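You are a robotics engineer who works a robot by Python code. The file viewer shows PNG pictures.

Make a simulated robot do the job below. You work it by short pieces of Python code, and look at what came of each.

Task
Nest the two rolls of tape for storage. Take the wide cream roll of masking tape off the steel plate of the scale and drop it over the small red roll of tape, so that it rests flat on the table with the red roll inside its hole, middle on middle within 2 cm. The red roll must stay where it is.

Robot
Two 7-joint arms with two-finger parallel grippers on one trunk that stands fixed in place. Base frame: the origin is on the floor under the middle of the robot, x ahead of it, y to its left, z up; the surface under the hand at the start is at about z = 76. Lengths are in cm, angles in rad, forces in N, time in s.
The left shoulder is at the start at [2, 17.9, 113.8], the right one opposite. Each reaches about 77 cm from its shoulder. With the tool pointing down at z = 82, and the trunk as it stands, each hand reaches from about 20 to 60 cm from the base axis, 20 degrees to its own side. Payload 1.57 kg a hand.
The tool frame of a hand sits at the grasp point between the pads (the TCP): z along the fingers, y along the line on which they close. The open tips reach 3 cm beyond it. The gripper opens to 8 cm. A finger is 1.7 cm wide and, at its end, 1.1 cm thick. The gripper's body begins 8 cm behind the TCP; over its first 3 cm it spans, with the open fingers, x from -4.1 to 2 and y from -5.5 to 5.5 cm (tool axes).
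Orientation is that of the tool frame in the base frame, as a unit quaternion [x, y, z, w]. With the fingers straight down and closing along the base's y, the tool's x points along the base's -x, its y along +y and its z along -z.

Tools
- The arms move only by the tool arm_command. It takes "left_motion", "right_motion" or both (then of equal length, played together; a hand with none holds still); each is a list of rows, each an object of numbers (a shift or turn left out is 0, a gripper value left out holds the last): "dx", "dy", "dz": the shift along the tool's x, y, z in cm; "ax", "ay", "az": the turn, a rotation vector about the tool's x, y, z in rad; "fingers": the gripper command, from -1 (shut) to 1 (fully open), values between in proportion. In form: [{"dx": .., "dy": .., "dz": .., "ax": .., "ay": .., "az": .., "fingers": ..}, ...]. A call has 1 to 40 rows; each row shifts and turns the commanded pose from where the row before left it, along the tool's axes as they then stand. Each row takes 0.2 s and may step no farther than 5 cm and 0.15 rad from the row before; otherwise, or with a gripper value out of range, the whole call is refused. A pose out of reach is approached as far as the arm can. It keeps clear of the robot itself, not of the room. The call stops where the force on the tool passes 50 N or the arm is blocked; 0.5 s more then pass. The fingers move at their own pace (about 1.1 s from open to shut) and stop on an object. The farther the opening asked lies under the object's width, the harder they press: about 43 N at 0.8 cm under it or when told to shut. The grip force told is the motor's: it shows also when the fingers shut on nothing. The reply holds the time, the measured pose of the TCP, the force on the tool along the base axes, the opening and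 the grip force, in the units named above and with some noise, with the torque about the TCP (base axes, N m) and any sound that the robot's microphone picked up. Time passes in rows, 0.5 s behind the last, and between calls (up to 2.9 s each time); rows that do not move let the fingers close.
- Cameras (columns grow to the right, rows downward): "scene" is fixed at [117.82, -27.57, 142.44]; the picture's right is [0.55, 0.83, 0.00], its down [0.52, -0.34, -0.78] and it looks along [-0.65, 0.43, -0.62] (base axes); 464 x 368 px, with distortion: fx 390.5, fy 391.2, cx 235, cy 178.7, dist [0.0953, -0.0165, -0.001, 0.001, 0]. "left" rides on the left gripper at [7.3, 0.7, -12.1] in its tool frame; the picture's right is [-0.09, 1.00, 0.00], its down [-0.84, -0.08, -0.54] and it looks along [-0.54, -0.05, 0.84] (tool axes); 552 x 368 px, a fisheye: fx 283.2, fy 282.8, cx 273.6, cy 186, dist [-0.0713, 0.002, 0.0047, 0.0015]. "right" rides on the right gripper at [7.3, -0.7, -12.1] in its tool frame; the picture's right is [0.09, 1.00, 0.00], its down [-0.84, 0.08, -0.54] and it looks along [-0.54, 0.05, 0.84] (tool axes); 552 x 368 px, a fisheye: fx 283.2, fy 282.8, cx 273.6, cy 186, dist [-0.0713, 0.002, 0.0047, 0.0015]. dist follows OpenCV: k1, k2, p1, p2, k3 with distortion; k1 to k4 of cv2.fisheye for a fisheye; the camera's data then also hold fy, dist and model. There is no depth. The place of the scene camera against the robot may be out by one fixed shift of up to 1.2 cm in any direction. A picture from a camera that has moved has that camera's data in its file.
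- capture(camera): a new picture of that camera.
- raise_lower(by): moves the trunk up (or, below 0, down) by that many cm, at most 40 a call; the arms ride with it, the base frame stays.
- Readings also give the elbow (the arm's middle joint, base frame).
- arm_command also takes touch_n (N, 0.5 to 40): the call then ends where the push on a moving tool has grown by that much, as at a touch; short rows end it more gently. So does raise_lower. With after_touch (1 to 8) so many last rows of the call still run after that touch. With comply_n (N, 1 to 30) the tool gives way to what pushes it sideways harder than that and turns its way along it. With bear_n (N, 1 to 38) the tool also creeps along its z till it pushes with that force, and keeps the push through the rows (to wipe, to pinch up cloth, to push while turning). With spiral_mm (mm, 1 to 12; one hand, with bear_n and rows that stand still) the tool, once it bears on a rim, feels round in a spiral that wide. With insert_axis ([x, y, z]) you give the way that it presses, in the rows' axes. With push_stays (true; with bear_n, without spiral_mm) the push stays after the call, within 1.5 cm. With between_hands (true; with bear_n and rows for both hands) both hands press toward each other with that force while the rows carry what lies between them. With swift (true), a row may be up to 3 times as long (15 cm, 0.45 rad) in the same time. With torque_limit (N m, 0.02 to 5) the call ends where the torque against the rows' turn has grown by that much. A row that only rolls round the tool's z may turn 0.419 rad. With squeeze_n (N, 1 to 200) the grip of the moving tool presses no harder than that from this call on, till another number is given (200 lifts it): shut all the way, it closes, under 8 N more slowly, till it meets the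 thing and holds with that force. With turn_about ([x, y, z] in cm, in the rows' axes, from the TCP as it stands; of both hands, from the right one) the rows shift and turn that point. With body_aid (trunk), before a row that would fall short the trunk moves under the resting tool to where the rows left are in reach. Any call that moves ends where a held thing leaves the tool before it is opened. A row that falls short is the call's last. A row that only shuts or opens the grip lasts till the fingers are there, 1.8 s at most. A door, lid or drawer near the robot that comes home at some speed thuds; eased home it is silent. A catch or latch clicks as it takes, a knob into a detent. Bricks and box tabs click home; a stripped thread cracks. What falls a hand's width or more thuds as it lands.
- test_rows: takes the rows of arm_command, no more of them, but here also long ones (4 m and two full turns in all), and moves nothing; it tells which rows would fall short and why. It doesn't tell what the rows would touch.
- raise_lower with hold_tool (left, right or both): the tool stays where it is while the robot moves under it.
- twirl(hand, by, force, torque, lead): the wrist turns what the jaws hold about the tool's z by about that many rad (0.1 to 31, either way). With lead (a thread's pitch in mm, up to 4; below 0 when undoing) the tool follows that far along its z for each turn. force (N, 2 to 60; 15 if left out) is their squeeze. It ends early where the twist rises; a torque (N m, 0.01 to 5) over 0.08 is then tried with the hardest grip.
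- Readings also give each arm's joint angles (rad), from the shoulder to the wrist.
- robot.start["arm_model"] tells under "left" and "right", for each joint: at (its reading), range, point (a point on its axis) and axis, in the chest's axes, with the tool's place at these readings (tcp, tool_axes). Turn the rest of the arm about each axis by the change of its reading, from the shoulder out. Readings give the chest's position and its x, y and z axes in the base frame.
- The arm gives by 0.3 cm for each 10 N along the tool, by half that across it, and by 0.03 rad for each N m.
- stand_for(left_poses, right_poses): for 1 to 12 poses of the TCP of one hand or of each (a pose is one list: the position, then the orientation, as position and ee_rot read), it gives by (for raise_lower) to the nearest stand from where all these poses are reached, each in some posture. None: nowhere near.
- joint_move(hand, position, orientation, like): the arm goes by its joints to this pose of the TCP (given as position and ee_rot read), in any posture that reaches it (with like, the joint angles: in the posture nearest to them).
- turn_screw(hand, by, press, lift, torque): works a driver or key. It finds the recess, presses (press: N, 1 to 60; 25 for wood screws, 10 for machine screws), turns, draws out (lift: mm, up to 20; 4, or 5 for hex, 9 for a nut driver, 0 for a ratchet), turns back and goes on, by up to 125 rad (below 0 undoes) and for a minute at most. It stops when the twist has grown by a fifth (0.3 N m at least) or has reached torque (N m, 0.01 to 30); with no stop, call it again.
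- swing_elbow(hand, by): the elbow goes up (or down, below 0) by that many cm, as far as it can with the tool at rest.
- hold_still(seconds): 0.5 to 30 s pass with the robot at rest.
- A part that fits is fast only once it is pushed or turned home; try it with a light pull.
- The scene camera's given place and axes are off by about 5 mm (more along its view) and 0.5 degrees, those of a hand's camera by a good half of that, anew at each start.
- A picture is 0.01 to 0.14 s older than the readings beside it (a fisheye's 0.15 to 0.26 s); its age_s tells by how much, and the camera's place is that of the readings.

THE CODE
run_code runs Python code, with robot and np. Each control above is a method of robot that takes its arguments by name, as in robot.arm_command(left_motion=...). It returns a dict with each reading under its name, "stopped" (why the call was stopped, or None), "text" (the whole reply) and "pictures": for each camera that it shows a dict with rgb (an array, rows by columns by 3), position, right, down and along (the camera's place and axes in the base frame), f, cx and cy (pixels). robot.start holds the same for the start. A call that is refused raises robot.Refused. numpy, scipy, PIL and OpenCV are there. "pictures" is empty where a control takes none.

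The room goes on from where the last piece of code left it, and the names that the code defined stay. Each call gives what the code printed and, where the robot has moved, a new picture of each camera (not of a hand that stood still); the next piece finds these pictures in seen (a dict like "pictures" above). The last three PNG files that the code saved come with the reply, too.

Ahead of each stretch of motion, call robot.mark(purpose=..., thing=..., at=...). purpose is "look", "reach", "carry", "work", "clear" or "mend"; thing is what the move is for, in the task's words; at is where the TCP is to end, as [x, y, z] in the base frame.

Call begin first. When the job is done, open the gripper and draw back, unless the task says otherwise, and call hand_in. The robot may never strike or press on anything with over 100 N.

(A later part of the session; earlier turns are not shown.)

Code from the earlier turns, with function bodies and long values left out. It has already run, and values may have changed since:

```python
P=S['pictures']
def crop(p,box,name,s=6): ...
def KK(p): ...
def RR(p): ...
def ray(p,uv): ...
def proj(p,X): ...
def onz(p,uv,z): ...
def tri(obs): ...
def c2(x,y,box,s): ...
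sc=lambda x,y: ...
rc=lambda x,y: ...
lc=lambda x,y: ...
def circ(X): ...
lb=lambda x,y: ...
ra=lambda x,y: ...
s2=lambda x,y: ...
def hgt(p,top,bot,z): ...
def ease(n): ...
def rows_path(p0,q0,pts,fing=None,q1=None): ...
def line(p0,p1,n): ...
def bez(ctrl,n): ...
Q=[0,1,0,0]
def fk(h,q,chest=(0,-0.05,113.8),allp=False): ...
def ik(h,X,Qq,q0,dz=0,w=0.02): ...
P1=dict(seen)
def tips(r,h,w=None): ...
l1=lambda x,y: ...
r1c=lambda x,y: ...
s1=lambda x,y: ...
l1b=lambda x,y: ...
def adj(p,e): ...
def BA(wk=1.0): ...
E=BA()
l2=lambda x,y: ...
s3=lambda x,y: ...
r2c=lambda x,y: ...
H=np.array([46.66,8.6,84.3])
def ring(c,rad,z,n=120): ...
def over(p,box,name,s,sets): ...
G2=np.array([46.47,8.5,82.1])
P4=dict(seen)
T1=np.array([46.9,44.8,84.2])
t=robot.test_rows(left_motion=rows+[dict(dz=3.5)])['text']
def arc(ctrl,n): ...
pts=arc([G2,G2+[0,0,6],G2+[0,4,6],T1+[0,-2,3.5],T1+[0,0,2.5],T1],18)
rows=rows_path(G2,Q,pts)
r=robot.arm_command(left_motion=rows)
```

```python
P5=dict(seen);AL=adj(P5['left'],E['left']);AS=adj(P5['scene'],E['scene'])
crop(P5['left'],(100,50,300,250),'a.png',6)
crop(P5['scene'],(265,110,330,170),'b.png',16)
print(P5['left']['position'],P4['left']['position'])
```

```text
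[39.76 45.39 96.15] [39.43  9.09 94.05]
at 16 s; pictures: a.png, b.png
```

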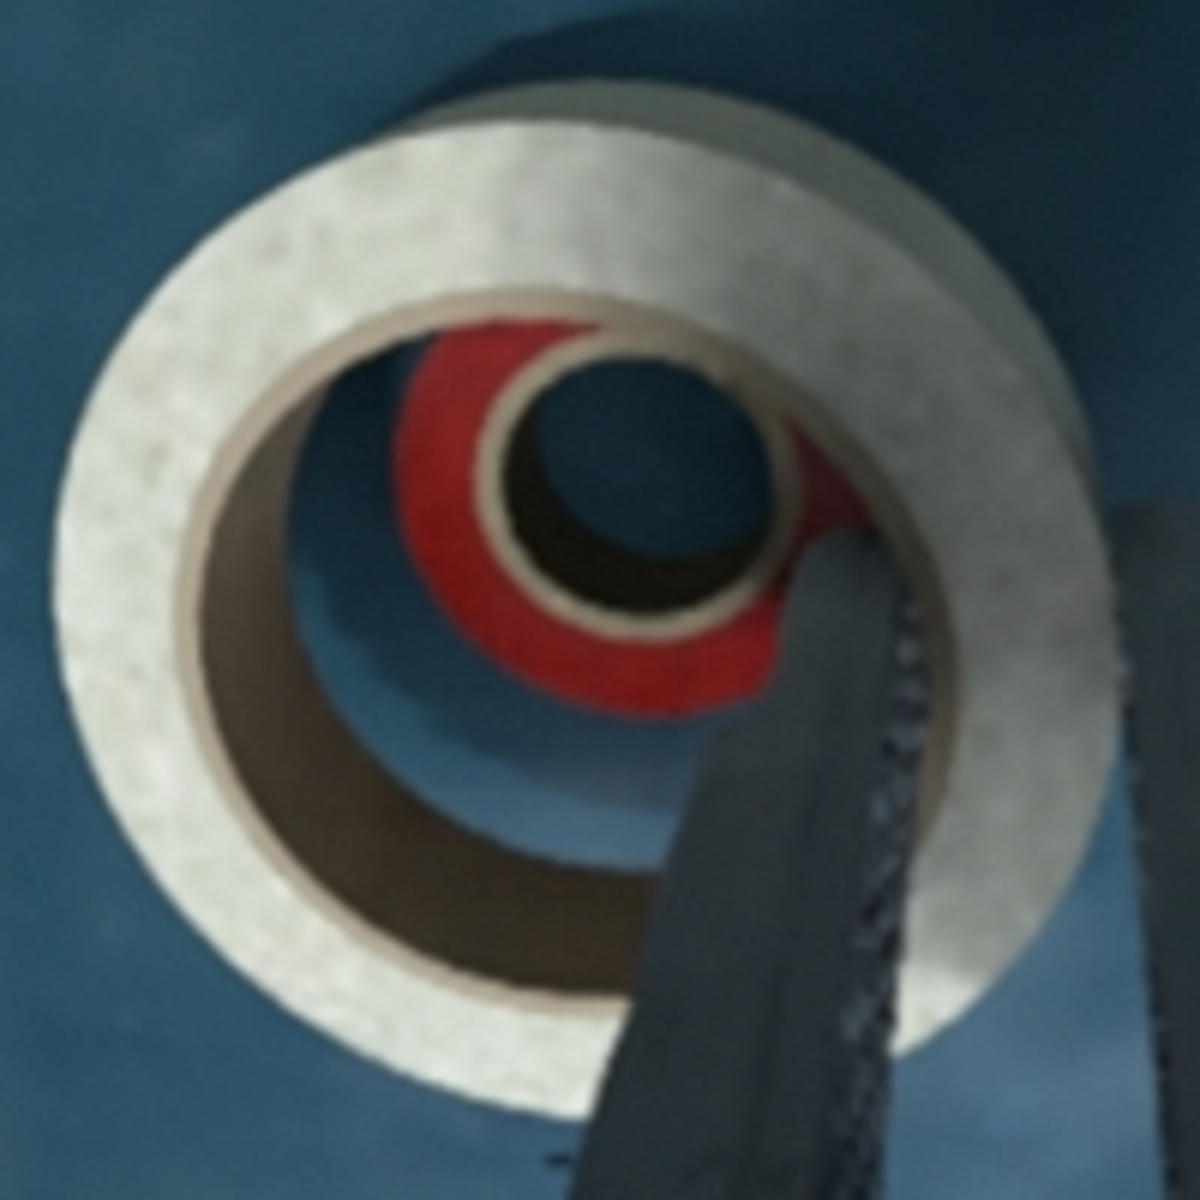

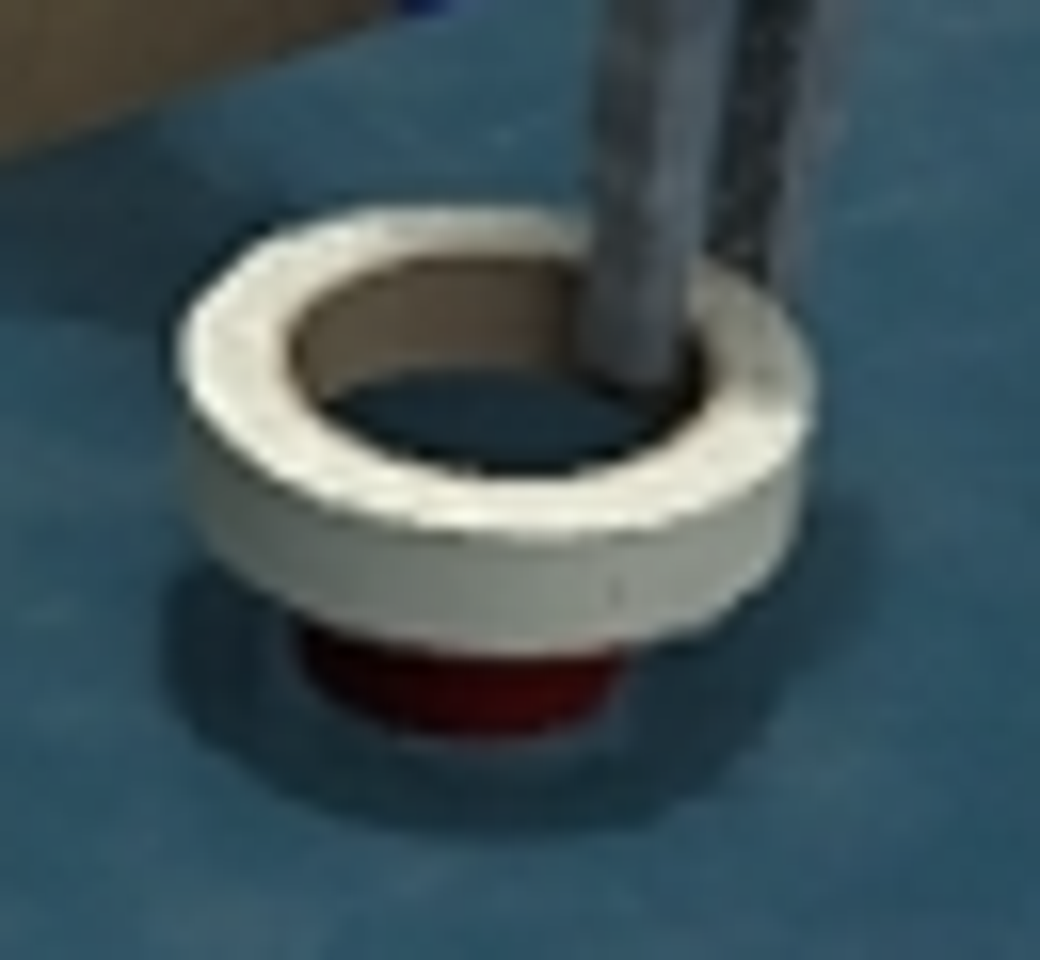

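```python
l5=lambda x,y:c2(x,y,(100,50),6)
s5=lambda x,y:c2(x,y,(265,110),16)
cin=[l5(*a) for a in [(198,630),(530,318),(600,995),(330,378),(785,415),(290,853),(430,961),(870,512)]]
cout=[l5(*a) for a in [(53,590),(535,120),(1118,650),(580,1118),(200,243),(210,932),(1000,972),(800,190)]]
cbot=[l5(*a) for a in [(286,540),(330,385),(640,871),(400,776),(320,675),(520,849)]]
rin=[l5(*a) for a in [(502,475),(632,355),(775,490),(645,612)]]
rout=[l5(*a) for a in [(393,470),(436,335),(660,717),(470,643),(760,697),(560,698)]]
for z in (82.0,82.15,82.3): print('cream',z,circ(onz(AL,cin,z)),circ(onz(AL,cout,z)),'bot',circ(onz(AL,cbot,z-2.5)))
for z in (77.7,77.85,78.0): print('red',z,circ(onz(AL,rin,z)),circ(onz(AL,rout,z)))
print('scene cream',circ(onz(AS,[s5(*a) for a in [(175,350),(450,203),(820,390),(520,538)]],82.15)),circ(onz(AS,[s5(*a) for a in [(287,355),(470,255),(712,380),(520,478)]],82.15)))
print('scene red',circ(onz(AS,[s2(*a) for a in [(185,295),(400,180),(625,320),(410,423)]],77.85)))
print('L0 red',circ(onz(adj(P['left'],E['left']),[lb(*a) for a in [(142,440),(415,175),(692,425),(415,685)]],77.85)))
print('L1 red',circ(onz(adj(P1['left'],E['left']),[l1b(*a) for a in [(210,430),(375,157),(527,410),(355,688)]],77.85)))
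```

```text
cream 82.0 (array([46.99, 40.06,  3.81]), np.float64(0.02)) (array([46.99, 40.06,  5.63]), np.float64(0.04)) bot (array([47.01, 40.16,  3.88]), np.float64(0.009))
cream 82.15 (array([46.92, 40.12,  3.76]), np.float64(0.02)) (array([46.91, 40.11,  5.57]), np.float64(0.04)) bot (array([46.94, 40.21,  3.84]), np.float64(0.009))
cream 82.3 (array([46.84, 40.18,  3.72]), np.float64(0.019)) (array([46.83, 40.17,  5.51]), np.float64(0.039)) bot (array([46.87, 40.26,  3.81]), np.float64(0.009))
red 77.7 (array([46.62, 40.23,  1.67]), np.float64(0.007)) (array([46.66, 40.22,  3.12]), np.float64(0.008))
red 77.85 (array([46.56, 40.27,  1.66]), np.float64(0.007)) (array([46.6 , 40.26,  3.09]), np.float64(0.008))
red 78.0 (array([46.5 , 40.31,  1.65]), np.float64(0.007)) (array([46.54, 40.31,  3.07]), np.float64(0.008))
scene cream (array([47.09, 40.14,  5.72]), np.float64(0.05)) (array([47.1 , 40.2 ,  3.79]), np.float64(0.014))
scene red (array([46.94, 40.17,  3.24]), np.float64(0.004))
L0 red (array([46.87, 40.13,  3.26]), np.float64(0.007))
L1 red (array([47.01, 40.24,  3.28]), np.float64(0.03))
at 16 s; pictures: none, as the robot has not moved
```

```python
T2=T1+[-.3,.1,0];T2[2]=81.2
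robot.mark(purpose="carry",thing="cream roll of masking tape",at=T2.tolist())
pts=[T1+[-.12,.04,-.35],T1+[-.26,.09,-.85],T1+[-.3,.1,-1.35],T1+[-.3,.1,-1.85],T1+[-.3,.1,-2.3],T1+[-.3,.1,-2.65],T1+[-.3,.1,-2.87],T2]
r=robot.arm_command(left_motion=rows_path(T1,Q,pts),touch_n=3);r6=r;print(r['stopped'],r['text'])
p=robot.capture(camera='left')['pictures']['left'];crop(p,(100,50,300,250),'a.png',5)
p=robot.capture(camera='scene')['pictures']['scene'];crop(p,(265,110,330,170),'b.png',14)
```

```text
None t: 18.2
left_position: [46.87, 44.87, 81.07]
left_ee_rot: [0.001, 1.0, 0.001, -0.001]
left_wrist_force: [-0.2, 0.5, -1.6]
left_torque: [0.03, -0.01, 0.03]
left_grip_width: 1.77
left_grasp_force: 42.7
left_joint angles: [1.168, 0.904, -1.234, 0.82, 1.379, -1.415, -0.112]
left_elbow: [20.64, 39.16, 106.91]
right_position: [41.96, -19.92, 101.16]
right_ee_rot: [0.0, 1.0, 0.0, 0.0]
right_wrist_force: [-0.9, -0.1, 0.2]
right_torque: [0.05, 0.0, -0.02]
right_grip_width: 8.01
right_grasp_force: 0.1
right_joint angles: [1.607, 0.857, -1.342, 1.721, -1.506, 1.82, -2.265]
right_elbow: [23.29, -38.06, 115.35]
left joints allow a turn about the tool's z of: [2.793, -3.142]
trunk travel left (down, up): [-19.1, 37.9]
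chest position: [0.03, -0.01, 113.76]
chest axes: [[1.0, 0.0, 0.0], [0.0, 1.0, -0.0001], [0.0, 0.0001, 1.0]]
at 18 s; pictures: scene, left, a.png, b.png
```

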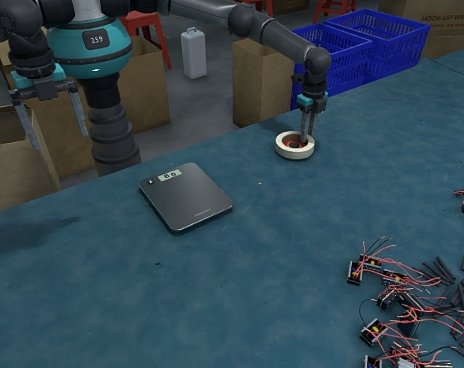

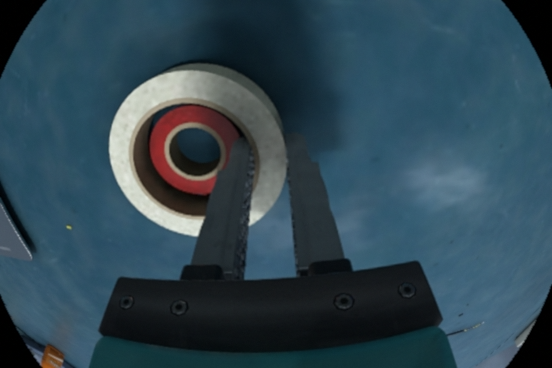

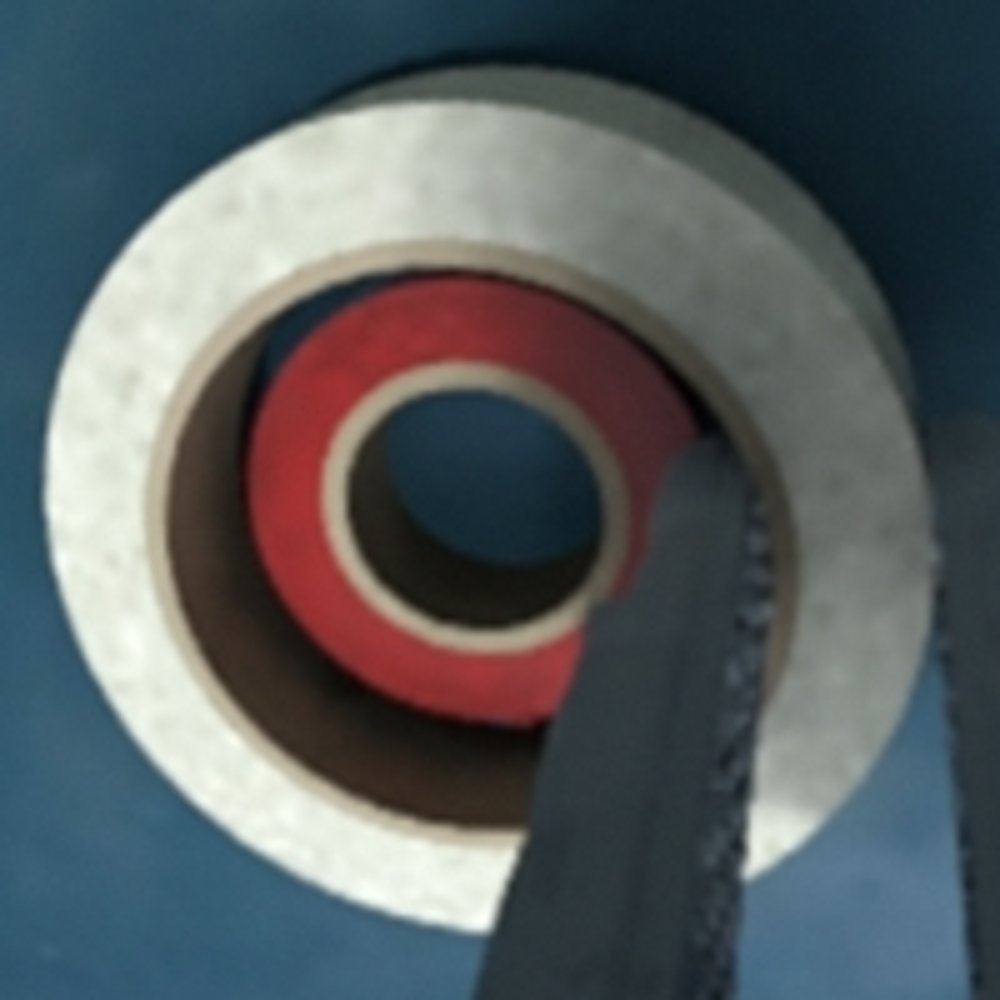

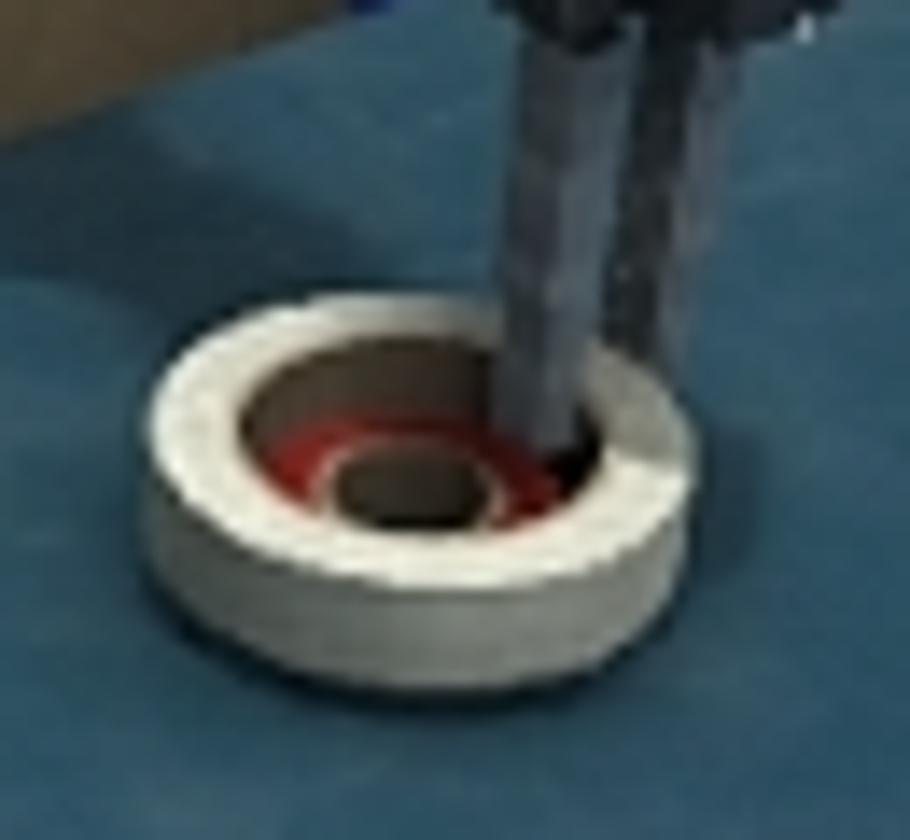

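```python
T3=T2+[-2,-2,14]
robot.mark(purpose="clear",thing="cream roll of masking tape",at=T3.tolist())
pts=arc([T2,T2+[0,0,7],T2+[0,0,9],T3],9)
rows=[dict(fingers=-.15),dict()]+rows_path(T2,Q,pts,fing=[-.15]*4+[1]*5)
r=robot.arm_command(left_motion=rows);r7=r;print(r['stopped'],r['text'])
pl=robot.capture(camera='left')['pictures']['left'];crop(pl,(170,30,330,190),'a.png',6)
ps=robot.capture(camera='scene')['pictures']['scene'];crop(ps,(265,110,330,170),'b.png',14)
```

```text
None t: 21.2
left_position: [44.8, 42.97, 95.15]
left_ee_rot: [0.001, 1.0, 0.0, 0.0]
left_wrist_force: [0.1, 1.1, -0.6]
left_torque: [0.01, -0.01, 0.02]
left_grip_width: 7.98
left_grasp_force: 0.0
left_joint angles: [1.408, 1.082, -1.218, 1.196, 1.421, -1.735, 0.084]
left_elbow: [17.98, 42.47, 112.14]
right_position: [41.96, -19.93, 101.16]
right_ee_rot: [0.0, 1.0, 0.0, 0.0]
right_wrist_force: [0.0, -0.5, 0.2]
right_torque: [-0.02, 0.0, -0.03]
right_grip_width: 8.01
right_grasp_force: 0.0
right_joint angles: [1.609, 0.857, -1.342, 1.721, -1.506, 1.82, -2.265]
right_elbow: [23.29, -38.06, 115.35]
left joints allow a turn about the tool's z of: [2.967, -2.967]
trunk travel left (down, up): [-19.1, 37.9]
chest position: [0.03, -0.03, 113.74]
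chest axes: [[1.0, 0.0, 0.0], [0.0, 1.0, 0.0001], [0.0, -0.0001, 1.0]]
at 21 s; pictures: scene, left, a.png, b.png
```

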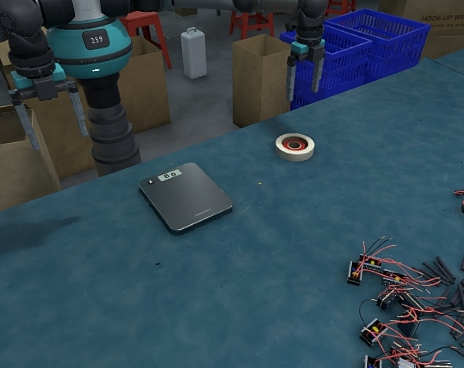

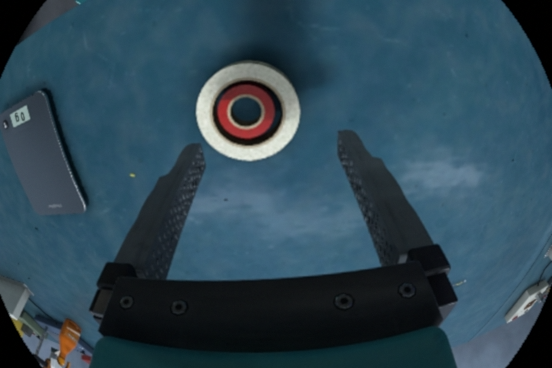

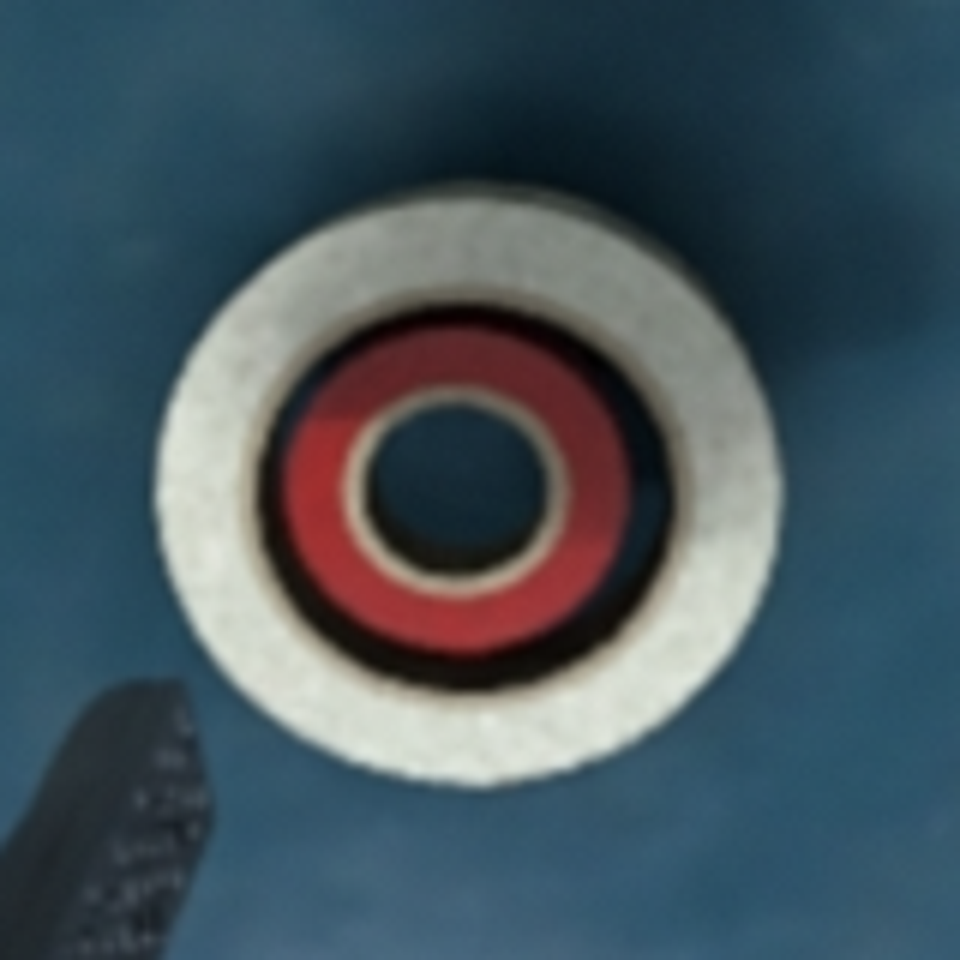

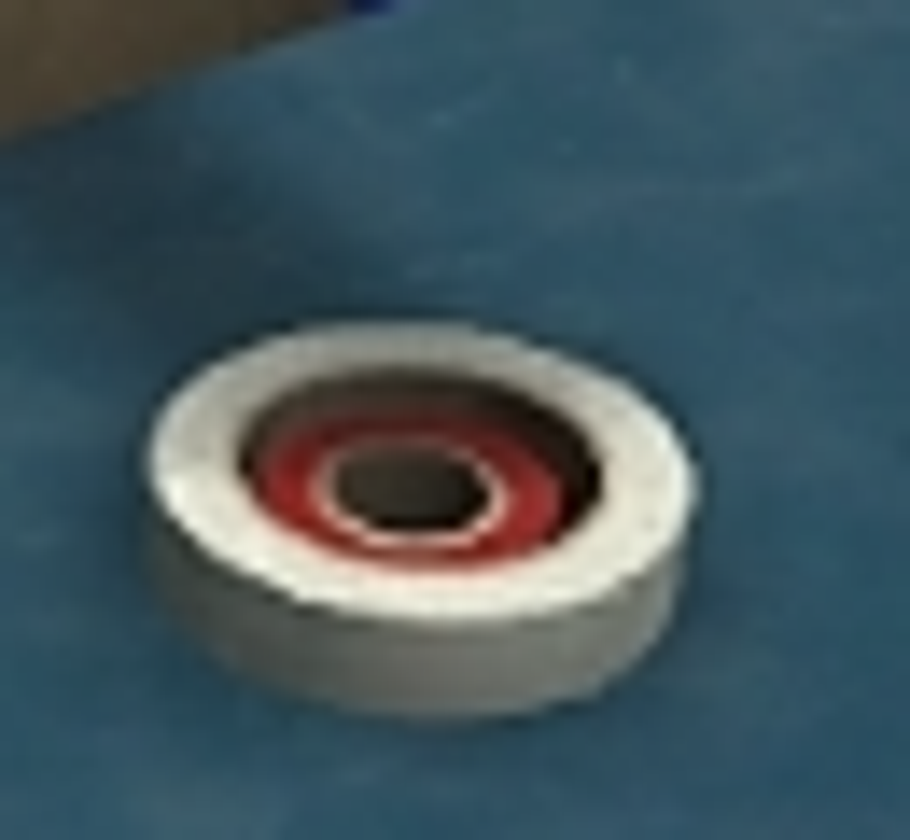

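```python
AL=adj(pl,E['left']);AS=adj(ps,E['scene'])
l7=lambda x,y:c2(x,y,(170,30),6);s7=lambda x,y:c2(x,y,(265,110),14)
print('cream',circ(onz(AL,[l7(*a) for a in [(155,495),(465,197),(783,495),(470,787)]],78.5)),'red',circ(onz(AL,[l7(*a) for a in [(283,490),(455,323),(632,490),(460,657)]],77.85)))
print('cream top',tri([(AL,l7(467,496)),(AS,s7(421,469))])[0])
print('red pixel now/start',s7(409,490),s2(405,302))
```

```text
cream (array([46.96, 40.21,  5.68]), np.float64(0.026)) red (array([46.92, 40.02,  3.23]), np.float64(0.043))
cream top [46.89936293 40.34618505 78.26729632]
red pixel now/start [293.75       144.53571429] [293.775 144.625]
at 21 s; pictures: none, as the robot has not moved
```

Request:
hand_in()

```text
Handed in.
```

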